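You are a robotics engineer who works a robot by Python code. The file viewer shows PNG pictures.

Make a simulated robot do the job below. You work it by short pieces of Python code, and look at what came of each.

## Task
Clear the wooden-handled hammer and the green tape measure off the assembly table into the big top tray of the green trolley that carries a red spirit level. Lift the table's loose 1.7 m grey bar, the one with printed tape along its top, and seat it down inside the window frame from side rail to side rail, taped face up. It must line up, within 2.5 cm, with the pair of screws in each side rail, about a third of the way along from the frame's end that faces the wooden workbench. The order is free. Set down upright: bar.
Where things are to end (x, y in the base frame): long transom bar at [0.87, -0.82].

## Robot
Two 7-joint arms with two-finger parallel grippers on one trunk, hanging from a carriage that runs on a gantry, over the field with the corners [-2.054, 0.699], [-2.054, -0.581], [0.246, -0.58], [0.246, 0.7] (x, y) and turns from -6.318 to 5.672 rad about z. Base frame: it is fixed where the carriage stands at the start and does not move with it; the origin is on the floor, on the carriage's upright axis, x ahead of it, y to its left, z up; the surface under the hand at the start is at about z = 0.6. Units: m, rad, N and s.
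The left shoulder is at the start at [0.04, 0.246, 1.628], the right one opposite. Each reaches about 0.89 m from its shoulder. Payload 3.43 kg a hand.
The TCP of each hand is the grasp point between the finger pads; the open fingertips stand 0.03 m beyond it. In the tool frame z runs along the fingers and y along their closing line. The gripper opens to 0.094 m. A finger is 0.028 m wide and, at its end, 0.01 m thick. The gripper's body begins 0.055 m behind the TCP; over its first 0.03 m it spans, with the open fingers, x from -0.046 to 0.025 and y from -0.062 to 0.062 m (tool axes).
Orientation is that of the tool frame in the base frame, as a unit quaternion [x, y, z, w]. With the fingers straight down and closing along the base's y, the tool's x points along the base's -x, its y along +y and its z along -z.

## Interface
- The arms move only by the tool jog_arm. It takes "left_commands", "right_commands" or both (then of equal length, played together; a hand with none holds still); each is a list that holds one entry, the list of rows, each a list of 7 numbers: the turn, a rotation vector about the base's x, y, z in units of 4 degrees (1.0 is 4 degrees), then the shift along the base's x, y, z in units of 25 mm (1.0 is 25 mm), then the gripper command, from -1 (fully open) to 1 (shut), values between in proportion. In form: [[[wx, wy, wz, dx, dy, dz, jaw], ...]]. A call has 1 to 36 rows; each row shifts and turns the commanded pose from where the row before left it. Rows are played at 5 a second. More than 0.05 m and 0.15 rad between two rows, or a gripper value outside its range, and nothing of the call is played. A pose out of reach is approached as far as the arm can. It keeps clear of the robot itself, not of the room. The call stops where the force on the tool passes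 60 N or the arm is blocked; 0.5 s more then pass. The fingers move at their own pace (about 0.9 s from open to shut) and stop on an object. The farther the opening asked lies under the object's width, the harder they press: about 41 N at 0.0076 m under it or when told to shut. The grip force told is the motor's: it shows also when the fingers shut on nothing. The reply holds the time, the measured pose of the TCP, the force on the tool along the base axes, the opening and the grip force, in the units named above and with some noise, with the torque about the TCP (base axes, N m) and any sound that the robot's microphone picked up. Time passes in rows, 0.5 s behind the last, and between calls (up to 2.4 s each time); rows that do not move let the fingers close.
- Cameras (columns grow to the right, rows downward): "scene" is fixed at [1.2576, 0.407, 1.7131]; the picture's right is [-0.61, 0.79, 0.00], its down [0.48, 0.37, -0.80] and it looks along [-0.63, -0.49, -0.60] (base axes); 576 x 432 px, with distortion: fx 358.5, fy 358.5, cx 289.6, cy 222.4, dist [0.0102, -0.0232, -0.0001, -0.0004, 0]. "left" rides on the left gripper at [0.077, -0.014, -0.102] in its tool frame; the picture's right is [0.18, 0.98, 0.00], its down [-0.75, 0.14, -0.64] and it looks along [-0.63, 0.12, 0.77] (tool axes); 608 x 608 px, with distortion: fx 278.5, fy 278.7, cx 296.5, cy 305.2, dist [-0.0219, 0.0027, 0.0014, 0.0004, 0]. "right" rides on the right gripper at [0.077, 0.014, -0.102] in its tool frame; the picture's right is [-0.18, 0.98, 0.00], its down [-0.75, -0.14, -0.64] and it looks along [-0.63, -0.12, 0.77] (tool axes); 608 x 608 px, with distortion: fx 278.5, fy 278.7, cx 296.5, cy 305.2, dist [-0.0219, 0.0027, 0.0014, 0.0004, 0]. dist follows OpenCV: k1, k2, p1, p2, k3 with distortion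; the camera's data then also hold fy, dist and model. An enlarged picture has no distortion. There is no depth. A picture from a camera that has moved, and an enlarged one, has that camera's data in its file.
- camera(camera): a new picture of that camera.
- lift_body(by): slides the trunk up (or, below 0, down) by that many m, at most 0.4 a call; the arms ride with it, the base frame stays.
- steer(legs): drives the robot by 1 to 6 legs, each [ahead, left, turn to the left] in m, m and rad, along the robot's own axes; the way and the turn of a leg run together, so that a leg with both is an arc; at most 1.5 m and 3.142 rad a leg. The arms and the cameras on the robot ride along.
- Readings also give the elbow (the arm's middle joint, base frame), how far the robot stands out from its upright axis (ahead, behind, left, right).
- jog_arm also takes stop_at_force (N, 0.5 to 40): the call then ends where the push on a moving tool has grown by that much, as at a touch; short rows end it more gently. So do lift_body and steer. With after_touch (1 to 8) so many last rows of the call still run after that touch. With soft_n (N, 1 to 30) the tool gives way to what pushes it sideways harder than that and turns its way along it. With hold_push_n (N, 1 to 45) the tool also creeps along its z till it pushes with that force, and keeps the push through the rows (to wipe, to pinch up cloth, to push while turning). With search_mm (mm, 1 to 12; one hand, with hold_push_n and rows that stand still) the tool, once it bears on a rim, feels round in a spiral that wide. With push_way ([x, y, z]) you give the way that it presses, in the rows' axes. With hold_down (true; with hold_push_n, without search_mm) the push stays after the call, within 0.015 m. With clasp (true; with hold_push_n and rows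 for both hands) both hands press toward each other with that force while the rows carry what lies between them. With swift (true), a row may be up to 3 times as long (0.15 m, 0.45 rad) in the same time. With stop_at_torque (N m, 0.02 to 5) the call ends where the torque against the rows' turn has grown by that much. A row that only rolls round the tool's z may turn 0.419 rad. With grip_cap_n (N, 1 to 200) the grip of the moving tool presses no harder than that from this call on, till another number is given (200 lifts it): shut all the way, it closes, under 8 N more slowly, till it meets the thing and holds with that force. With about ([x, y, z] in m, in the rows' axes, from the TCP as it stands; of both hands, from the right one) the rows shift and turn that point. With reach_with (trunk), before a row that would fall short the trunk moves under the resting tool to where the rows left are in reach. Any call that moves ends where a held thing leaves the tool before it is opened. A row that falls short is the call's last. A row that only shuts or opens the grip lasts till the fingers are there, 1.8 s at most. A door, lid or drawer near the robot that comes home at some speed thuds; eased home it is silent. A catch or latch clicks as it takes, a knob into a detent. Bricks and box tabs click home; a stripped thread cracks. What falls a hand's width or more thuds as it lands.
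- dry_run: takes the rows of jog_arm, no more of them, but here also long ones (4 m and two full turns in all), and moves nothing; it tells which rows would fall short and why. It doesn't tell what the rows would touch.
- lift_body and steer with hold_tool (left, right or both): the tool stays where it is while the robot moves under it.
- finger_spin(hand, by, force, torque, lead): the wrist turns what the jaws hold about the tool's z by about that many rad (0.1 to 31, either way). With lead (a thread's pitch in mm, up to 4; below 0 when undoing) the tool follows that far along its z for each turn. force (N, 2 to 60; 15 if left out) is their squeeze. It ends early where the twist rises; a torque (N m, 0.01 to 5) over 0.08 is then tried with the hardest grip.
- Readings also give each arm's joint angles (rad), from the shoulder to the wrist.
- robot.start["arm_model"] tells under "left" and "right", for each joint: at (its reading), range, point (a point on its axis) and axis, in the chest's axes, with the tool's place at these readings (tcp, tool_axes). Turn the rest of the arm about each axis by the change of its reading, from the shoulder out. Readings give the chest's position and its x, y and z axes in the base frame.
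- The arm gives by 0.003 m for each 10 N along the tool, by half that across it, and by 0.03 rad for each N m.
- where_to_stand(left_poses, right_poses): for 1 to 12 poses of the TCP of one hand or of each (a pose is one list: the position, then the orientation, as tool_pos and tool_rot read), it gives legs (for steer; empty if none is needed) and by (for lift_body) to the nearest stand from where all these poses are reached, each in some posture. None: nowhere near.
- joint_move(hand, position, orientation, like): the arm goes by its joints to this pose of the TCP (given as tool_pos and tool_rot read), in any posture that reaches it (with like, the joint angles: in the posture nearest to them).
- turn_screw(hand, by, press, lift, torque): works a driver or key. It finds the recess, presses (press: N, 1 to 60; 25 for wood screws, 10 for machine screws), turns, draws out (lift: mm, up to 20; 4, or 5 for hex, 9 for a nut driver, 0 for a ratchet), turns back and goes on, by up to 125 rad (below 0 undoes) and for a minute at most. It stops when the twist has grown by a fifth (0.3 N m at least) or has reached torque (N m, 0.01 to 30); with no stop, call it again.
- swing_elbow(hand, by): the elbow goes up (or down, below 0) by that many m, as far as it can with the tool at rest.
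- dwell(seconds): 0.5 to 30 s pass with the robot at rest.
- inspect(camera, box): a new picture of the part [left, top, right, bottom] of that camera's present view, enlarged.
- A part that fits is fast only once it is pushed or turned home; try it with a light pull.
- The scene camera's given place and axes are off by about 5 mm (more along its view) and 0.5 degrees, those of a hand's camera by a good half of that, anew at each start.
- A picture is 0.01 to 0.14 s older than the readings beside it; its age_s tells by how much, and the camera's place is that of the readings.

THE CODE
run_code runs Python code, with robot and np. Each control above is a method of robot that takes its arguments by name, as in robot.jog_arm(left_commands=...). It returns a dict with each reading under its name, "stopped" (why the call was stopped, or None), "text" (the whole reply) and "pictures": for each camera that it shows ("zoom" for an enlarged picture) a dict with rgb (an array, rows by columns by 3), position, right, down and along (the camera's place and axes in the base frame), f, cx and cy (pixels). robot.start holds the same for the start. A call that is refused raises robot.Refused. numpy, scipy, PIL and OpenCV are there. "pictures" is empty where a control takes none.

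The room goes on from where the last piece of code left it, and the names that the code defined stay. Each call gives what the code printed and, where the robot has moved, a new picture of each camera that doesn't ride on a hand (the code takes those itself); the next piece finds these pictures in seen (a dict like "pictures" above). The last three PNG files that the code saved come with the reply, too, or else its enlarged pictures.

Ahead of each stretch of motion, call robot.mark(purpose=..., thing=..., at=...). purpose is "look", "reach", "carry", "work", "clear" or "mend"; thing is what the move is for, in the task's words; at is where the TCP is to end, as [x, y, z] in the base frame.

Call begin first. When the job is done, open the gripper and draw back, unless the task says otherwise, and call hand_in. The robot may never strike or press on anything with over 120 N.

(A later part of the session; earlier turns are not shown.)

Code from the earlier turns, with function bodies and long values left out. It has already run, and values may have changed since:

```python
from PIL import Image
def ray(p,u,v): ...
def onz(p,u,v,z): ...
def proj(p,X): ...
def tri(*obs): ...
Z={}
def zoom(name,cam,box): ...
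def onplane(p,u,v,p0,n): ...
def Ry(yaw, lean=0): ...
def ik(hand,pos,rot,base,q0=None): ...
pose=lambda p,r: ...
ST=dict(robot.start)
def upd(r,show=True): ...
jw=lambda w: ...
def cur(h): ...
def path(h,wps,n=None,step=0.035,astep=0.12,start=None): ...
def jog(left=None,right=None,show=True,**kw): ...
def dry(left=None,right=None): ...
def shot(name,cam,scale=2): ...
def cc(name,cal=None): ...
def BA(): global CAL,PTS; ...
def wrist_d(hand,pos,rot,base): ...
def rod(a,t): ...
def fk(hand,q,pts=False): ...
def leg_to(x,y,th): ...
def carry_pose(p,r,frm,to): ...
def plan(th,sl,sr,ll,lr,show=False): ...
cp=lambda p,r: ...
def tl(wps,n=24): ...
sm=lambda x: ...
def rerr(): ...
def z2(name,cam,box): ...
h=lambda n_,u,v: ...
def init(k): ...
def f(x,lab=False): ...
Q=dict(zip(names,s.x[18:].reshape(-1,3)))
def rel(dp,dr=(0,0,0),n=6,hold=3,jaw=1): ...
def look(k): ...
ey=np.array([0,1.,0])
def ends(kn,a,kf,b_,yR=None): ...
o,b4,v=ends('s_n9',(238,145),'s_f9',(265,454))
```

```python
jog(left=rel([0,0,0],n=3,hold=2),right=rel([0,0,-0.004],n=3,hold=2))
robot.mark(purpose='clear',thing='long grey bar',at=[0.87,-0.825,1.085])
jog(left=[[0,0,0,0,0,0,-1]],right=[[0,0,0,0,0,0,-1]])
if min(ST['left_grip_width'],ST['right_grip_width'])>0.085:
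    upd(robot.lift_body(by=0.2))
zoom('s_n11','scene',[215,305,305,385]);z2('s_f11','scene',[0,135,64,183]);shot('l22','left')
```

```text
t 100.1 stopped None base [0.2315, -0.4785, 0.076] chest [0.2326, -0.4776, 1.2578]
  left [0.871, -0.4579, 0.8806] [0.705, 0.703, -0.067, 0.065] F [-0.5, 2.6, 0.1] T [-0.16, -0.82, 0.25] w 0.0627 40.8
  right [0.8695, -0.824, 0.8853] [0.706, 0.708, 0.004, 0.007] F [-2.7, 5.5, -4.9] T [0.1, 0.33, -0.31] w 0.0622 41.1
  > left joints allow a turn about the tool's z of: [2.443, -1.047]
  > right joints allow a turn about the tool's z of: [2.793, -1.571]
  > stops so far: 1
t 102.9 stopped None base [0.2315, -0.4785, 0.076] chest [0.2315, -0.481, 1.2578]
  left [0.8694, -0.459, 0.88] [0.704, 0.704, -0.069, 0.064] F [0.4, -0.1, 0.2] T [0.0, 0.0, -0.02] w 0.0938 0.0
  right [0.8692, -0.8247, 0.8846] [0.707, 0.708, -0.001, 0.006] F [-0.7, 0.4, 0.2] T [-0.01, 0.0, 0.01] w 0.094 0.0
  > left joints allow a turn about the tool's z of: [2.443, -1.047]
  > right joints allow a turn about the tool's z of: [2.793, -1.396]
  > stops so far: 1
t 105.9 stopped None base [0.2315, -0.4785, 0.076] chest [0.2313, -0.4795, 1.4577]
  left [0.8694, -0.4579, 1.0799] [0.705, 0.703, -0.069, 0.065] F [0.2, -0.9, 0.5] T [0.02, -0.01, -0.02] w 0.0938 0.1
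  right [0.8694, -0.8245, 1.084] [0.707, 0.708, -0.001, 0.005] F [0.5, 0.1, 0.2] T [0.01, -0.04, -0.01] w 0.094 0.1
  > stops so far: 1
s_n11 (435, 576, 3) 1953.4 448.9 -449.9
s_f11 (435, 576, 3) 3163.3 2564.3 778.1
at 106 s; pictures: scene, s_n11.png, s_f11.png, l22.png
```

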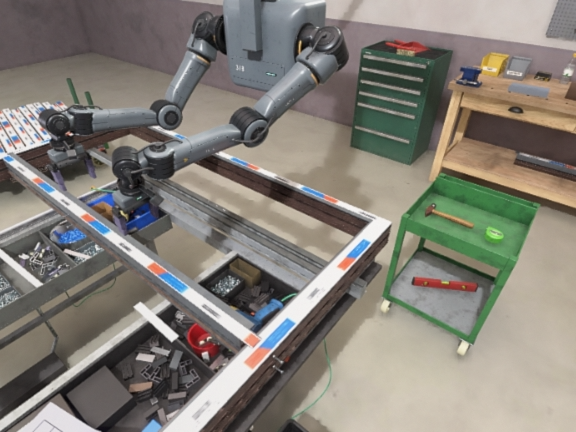

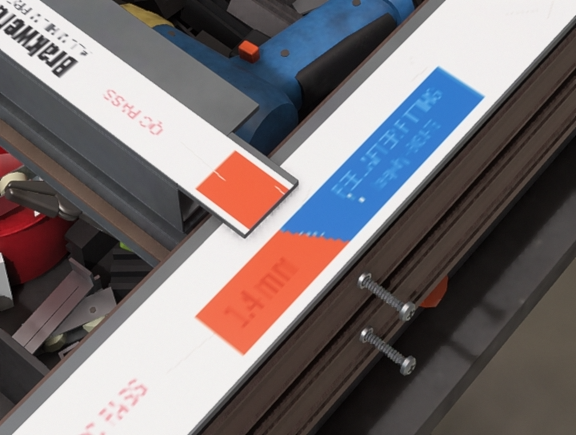

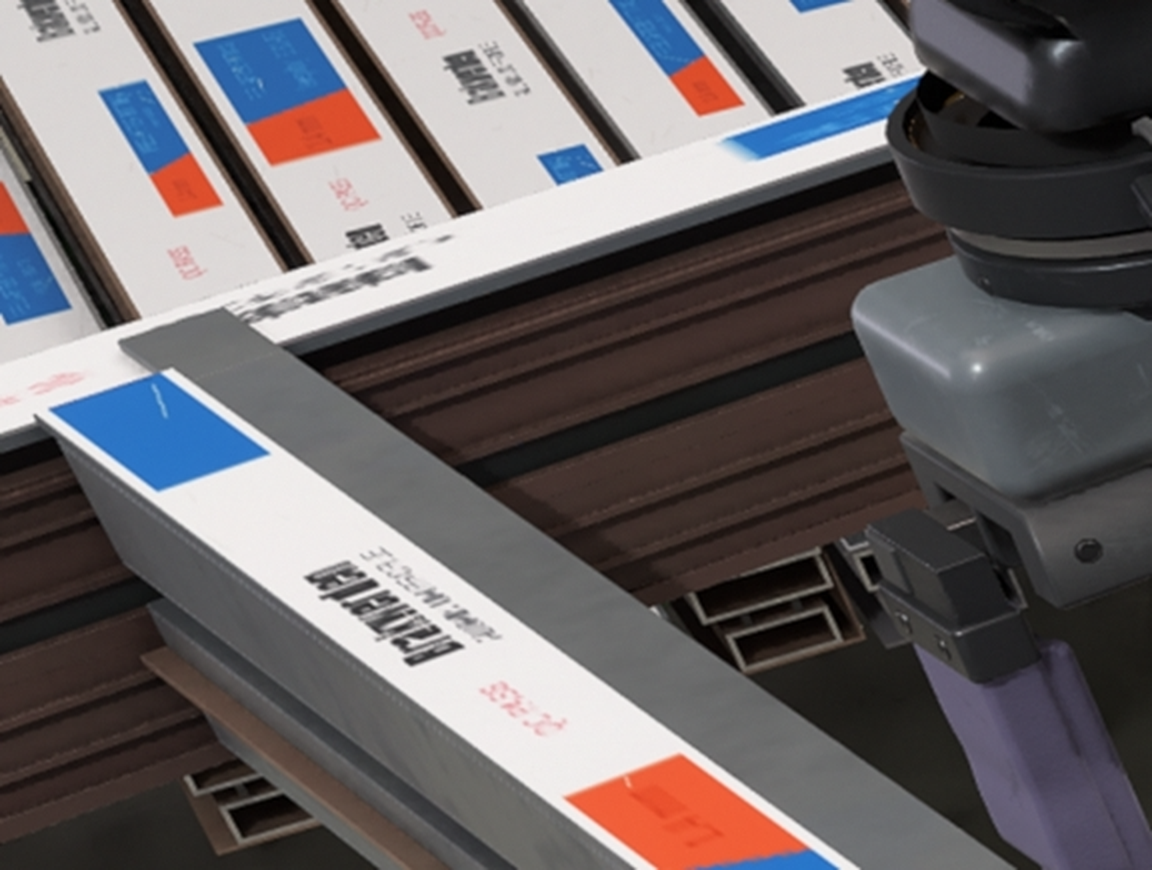

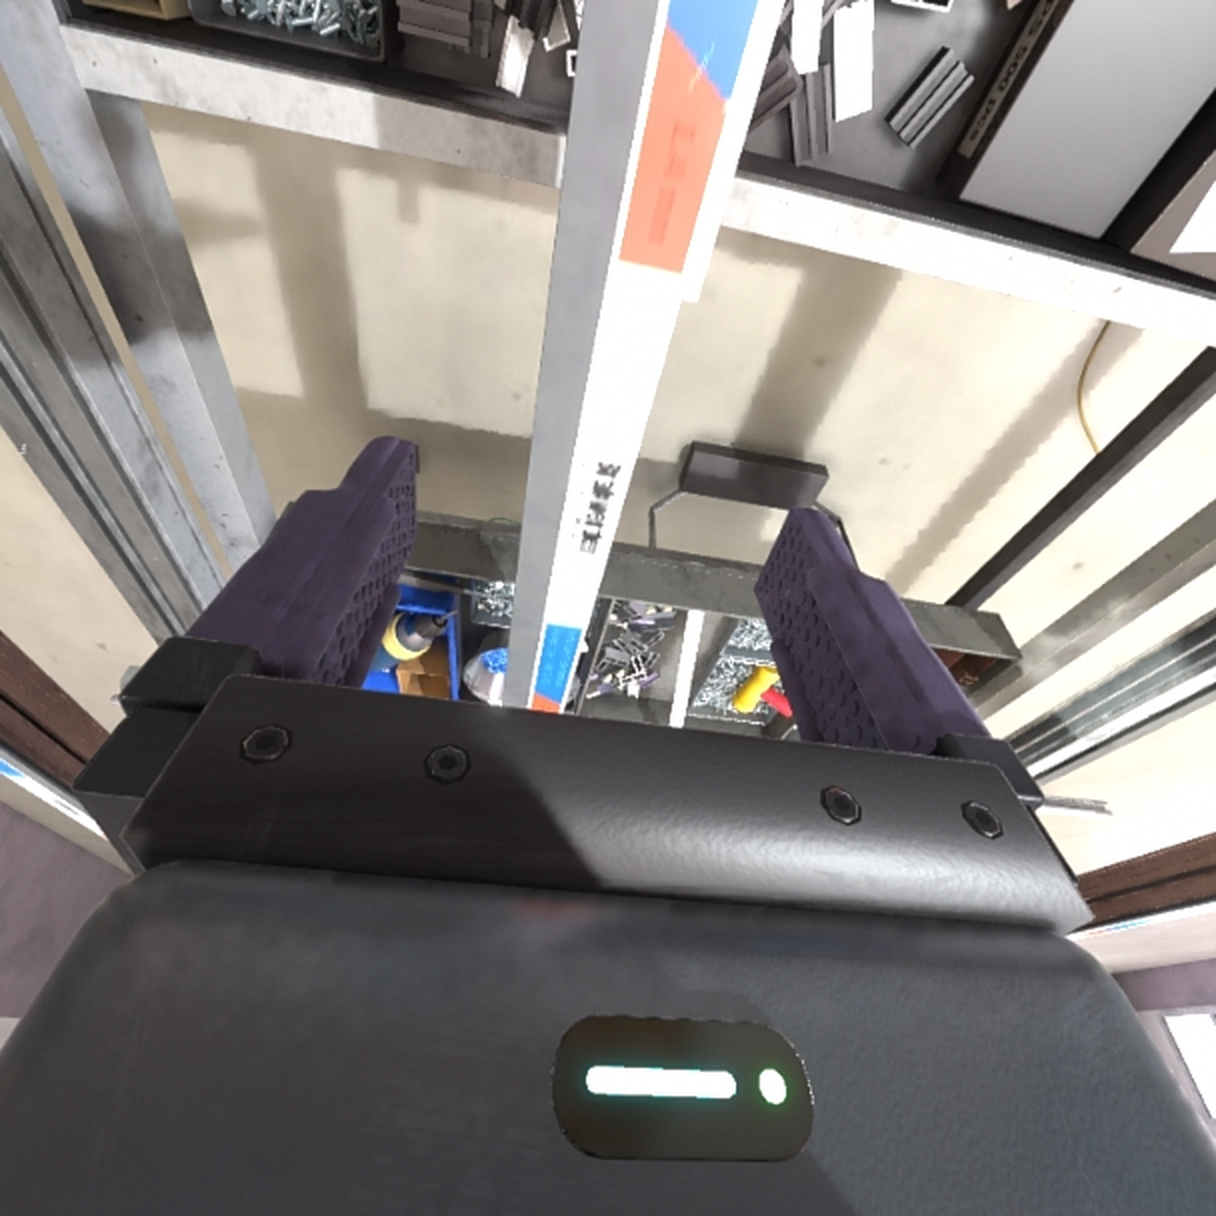

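```python
o,b4,v=ends('s_n11',(234,149),'s_f11',(271,453),yR=-0.8245)
C=cc('l22');print('edges',[onz(C,u/2,v_/2,0.908) for u,v_ in [(582,0),(785,0),(525,520),(611,535)]])
print('near screws x',Q['sc1h'][0],Q['sc2h'][0],'dot on far rail',onplane(cc('s_f3'),101.3,332.3,np.array([0,-1.61,0]),ey))
zoom('s_tray9','scene',[375,160,560,360])
a=Z['s0']['rgb'];b_=shot('s_fin','scene')['rgb']
Image.fromarray(np.vstack([np.hstack([a,b_]),np.hstack([np.clip(np.abs(a.astype(int)-b_)*3,0,255).astype(np.uint8),Z['s_tray9']['rgb'][:432]])])).save('cmp.png')
```

```text
o0 [ 0.8711 -0.0255  0.9085] b4 [ 0.8668 -1.5492  0.9033] pitch 0.1956897973460576 yaw -0.16123609295901958
edges [array([ 0.8423, -0.3761,  0.908 ]), array([ 0.9049, -0.3645,  0.908 ]), array([ 0.8438, -0.5977,  0.908 ]), array([ 0.8977, -0.5986,  0.908 ])]
near screws x 0.8691254556242409 0.869190857593347 dot on far rail [ 0.8732 -1.61    0.875 ]
s_tray9 (435, 576, 3) 776.5 -74.2 135.3
at 106 s; pictures: s_tray9.png, s_fin.png, cmp.png
```

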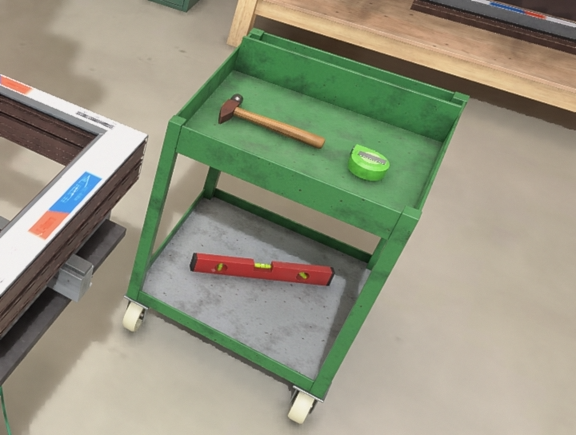

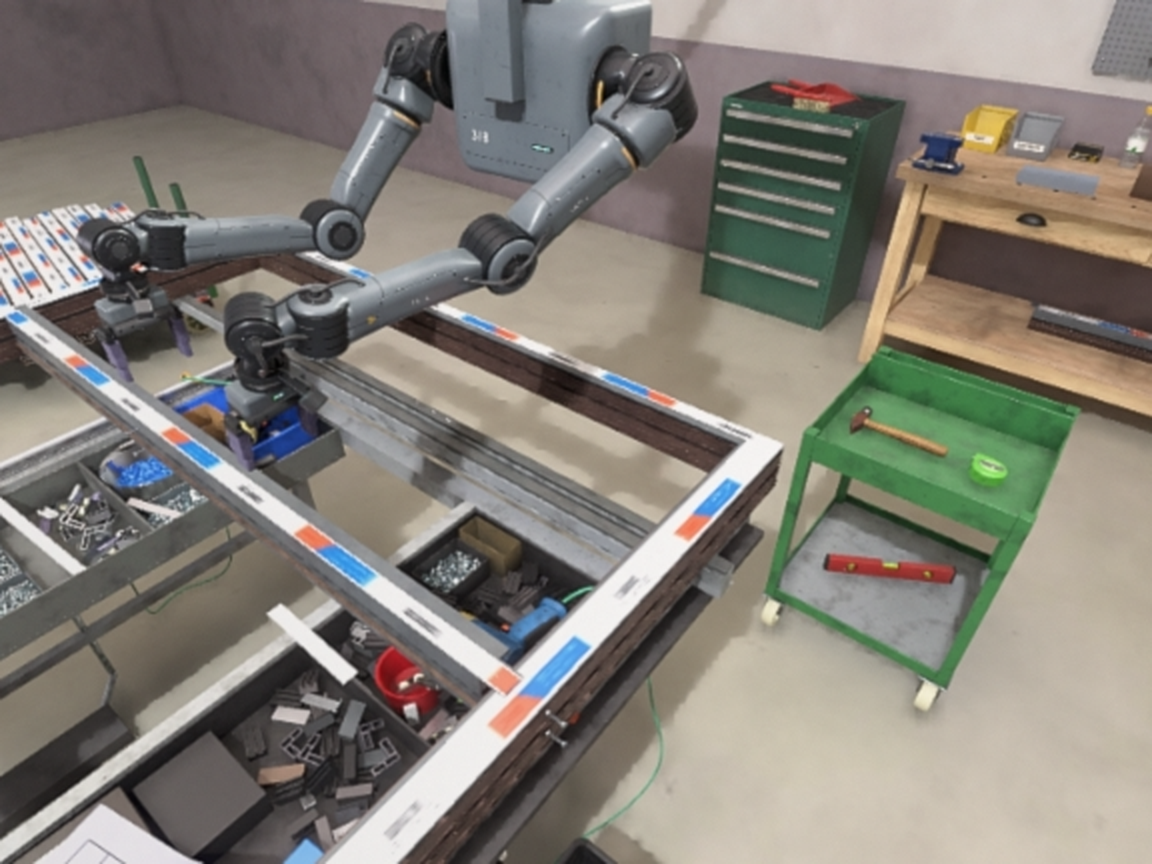

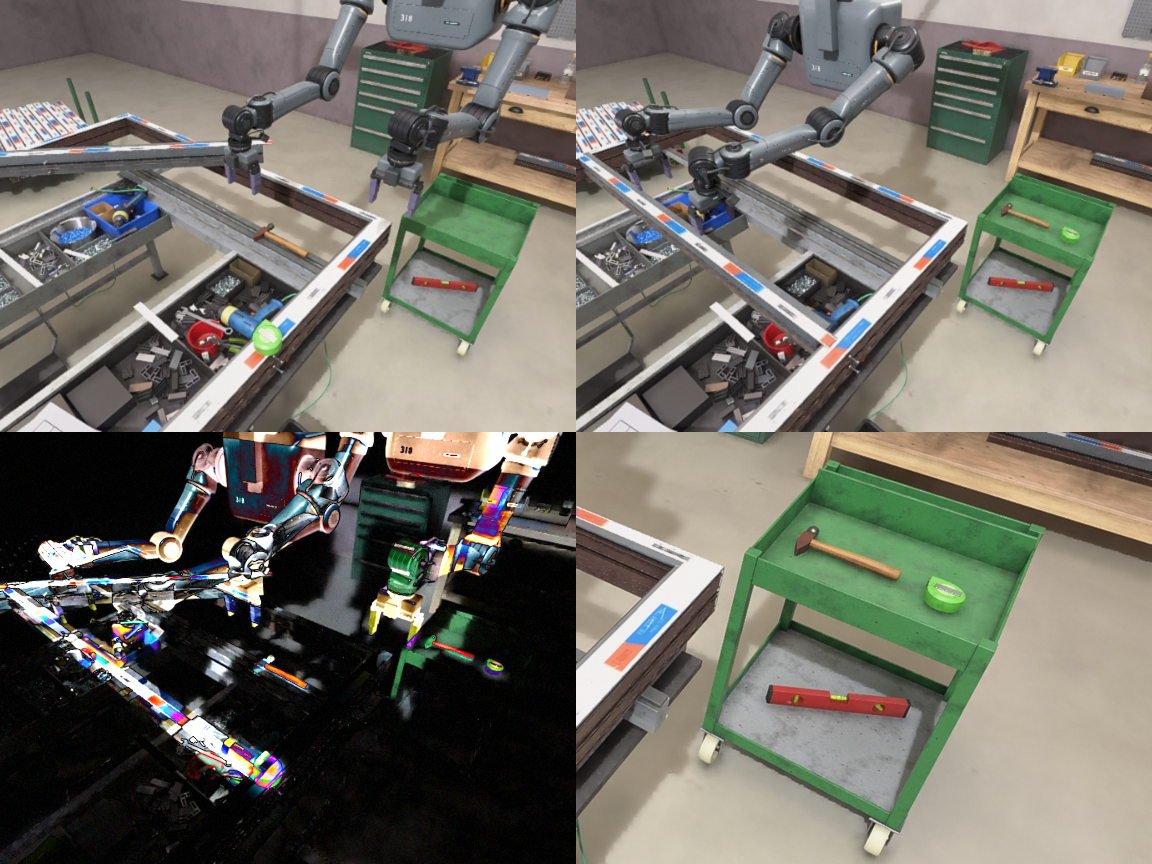

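Request:
hand_in()

```text
Handed in.
```

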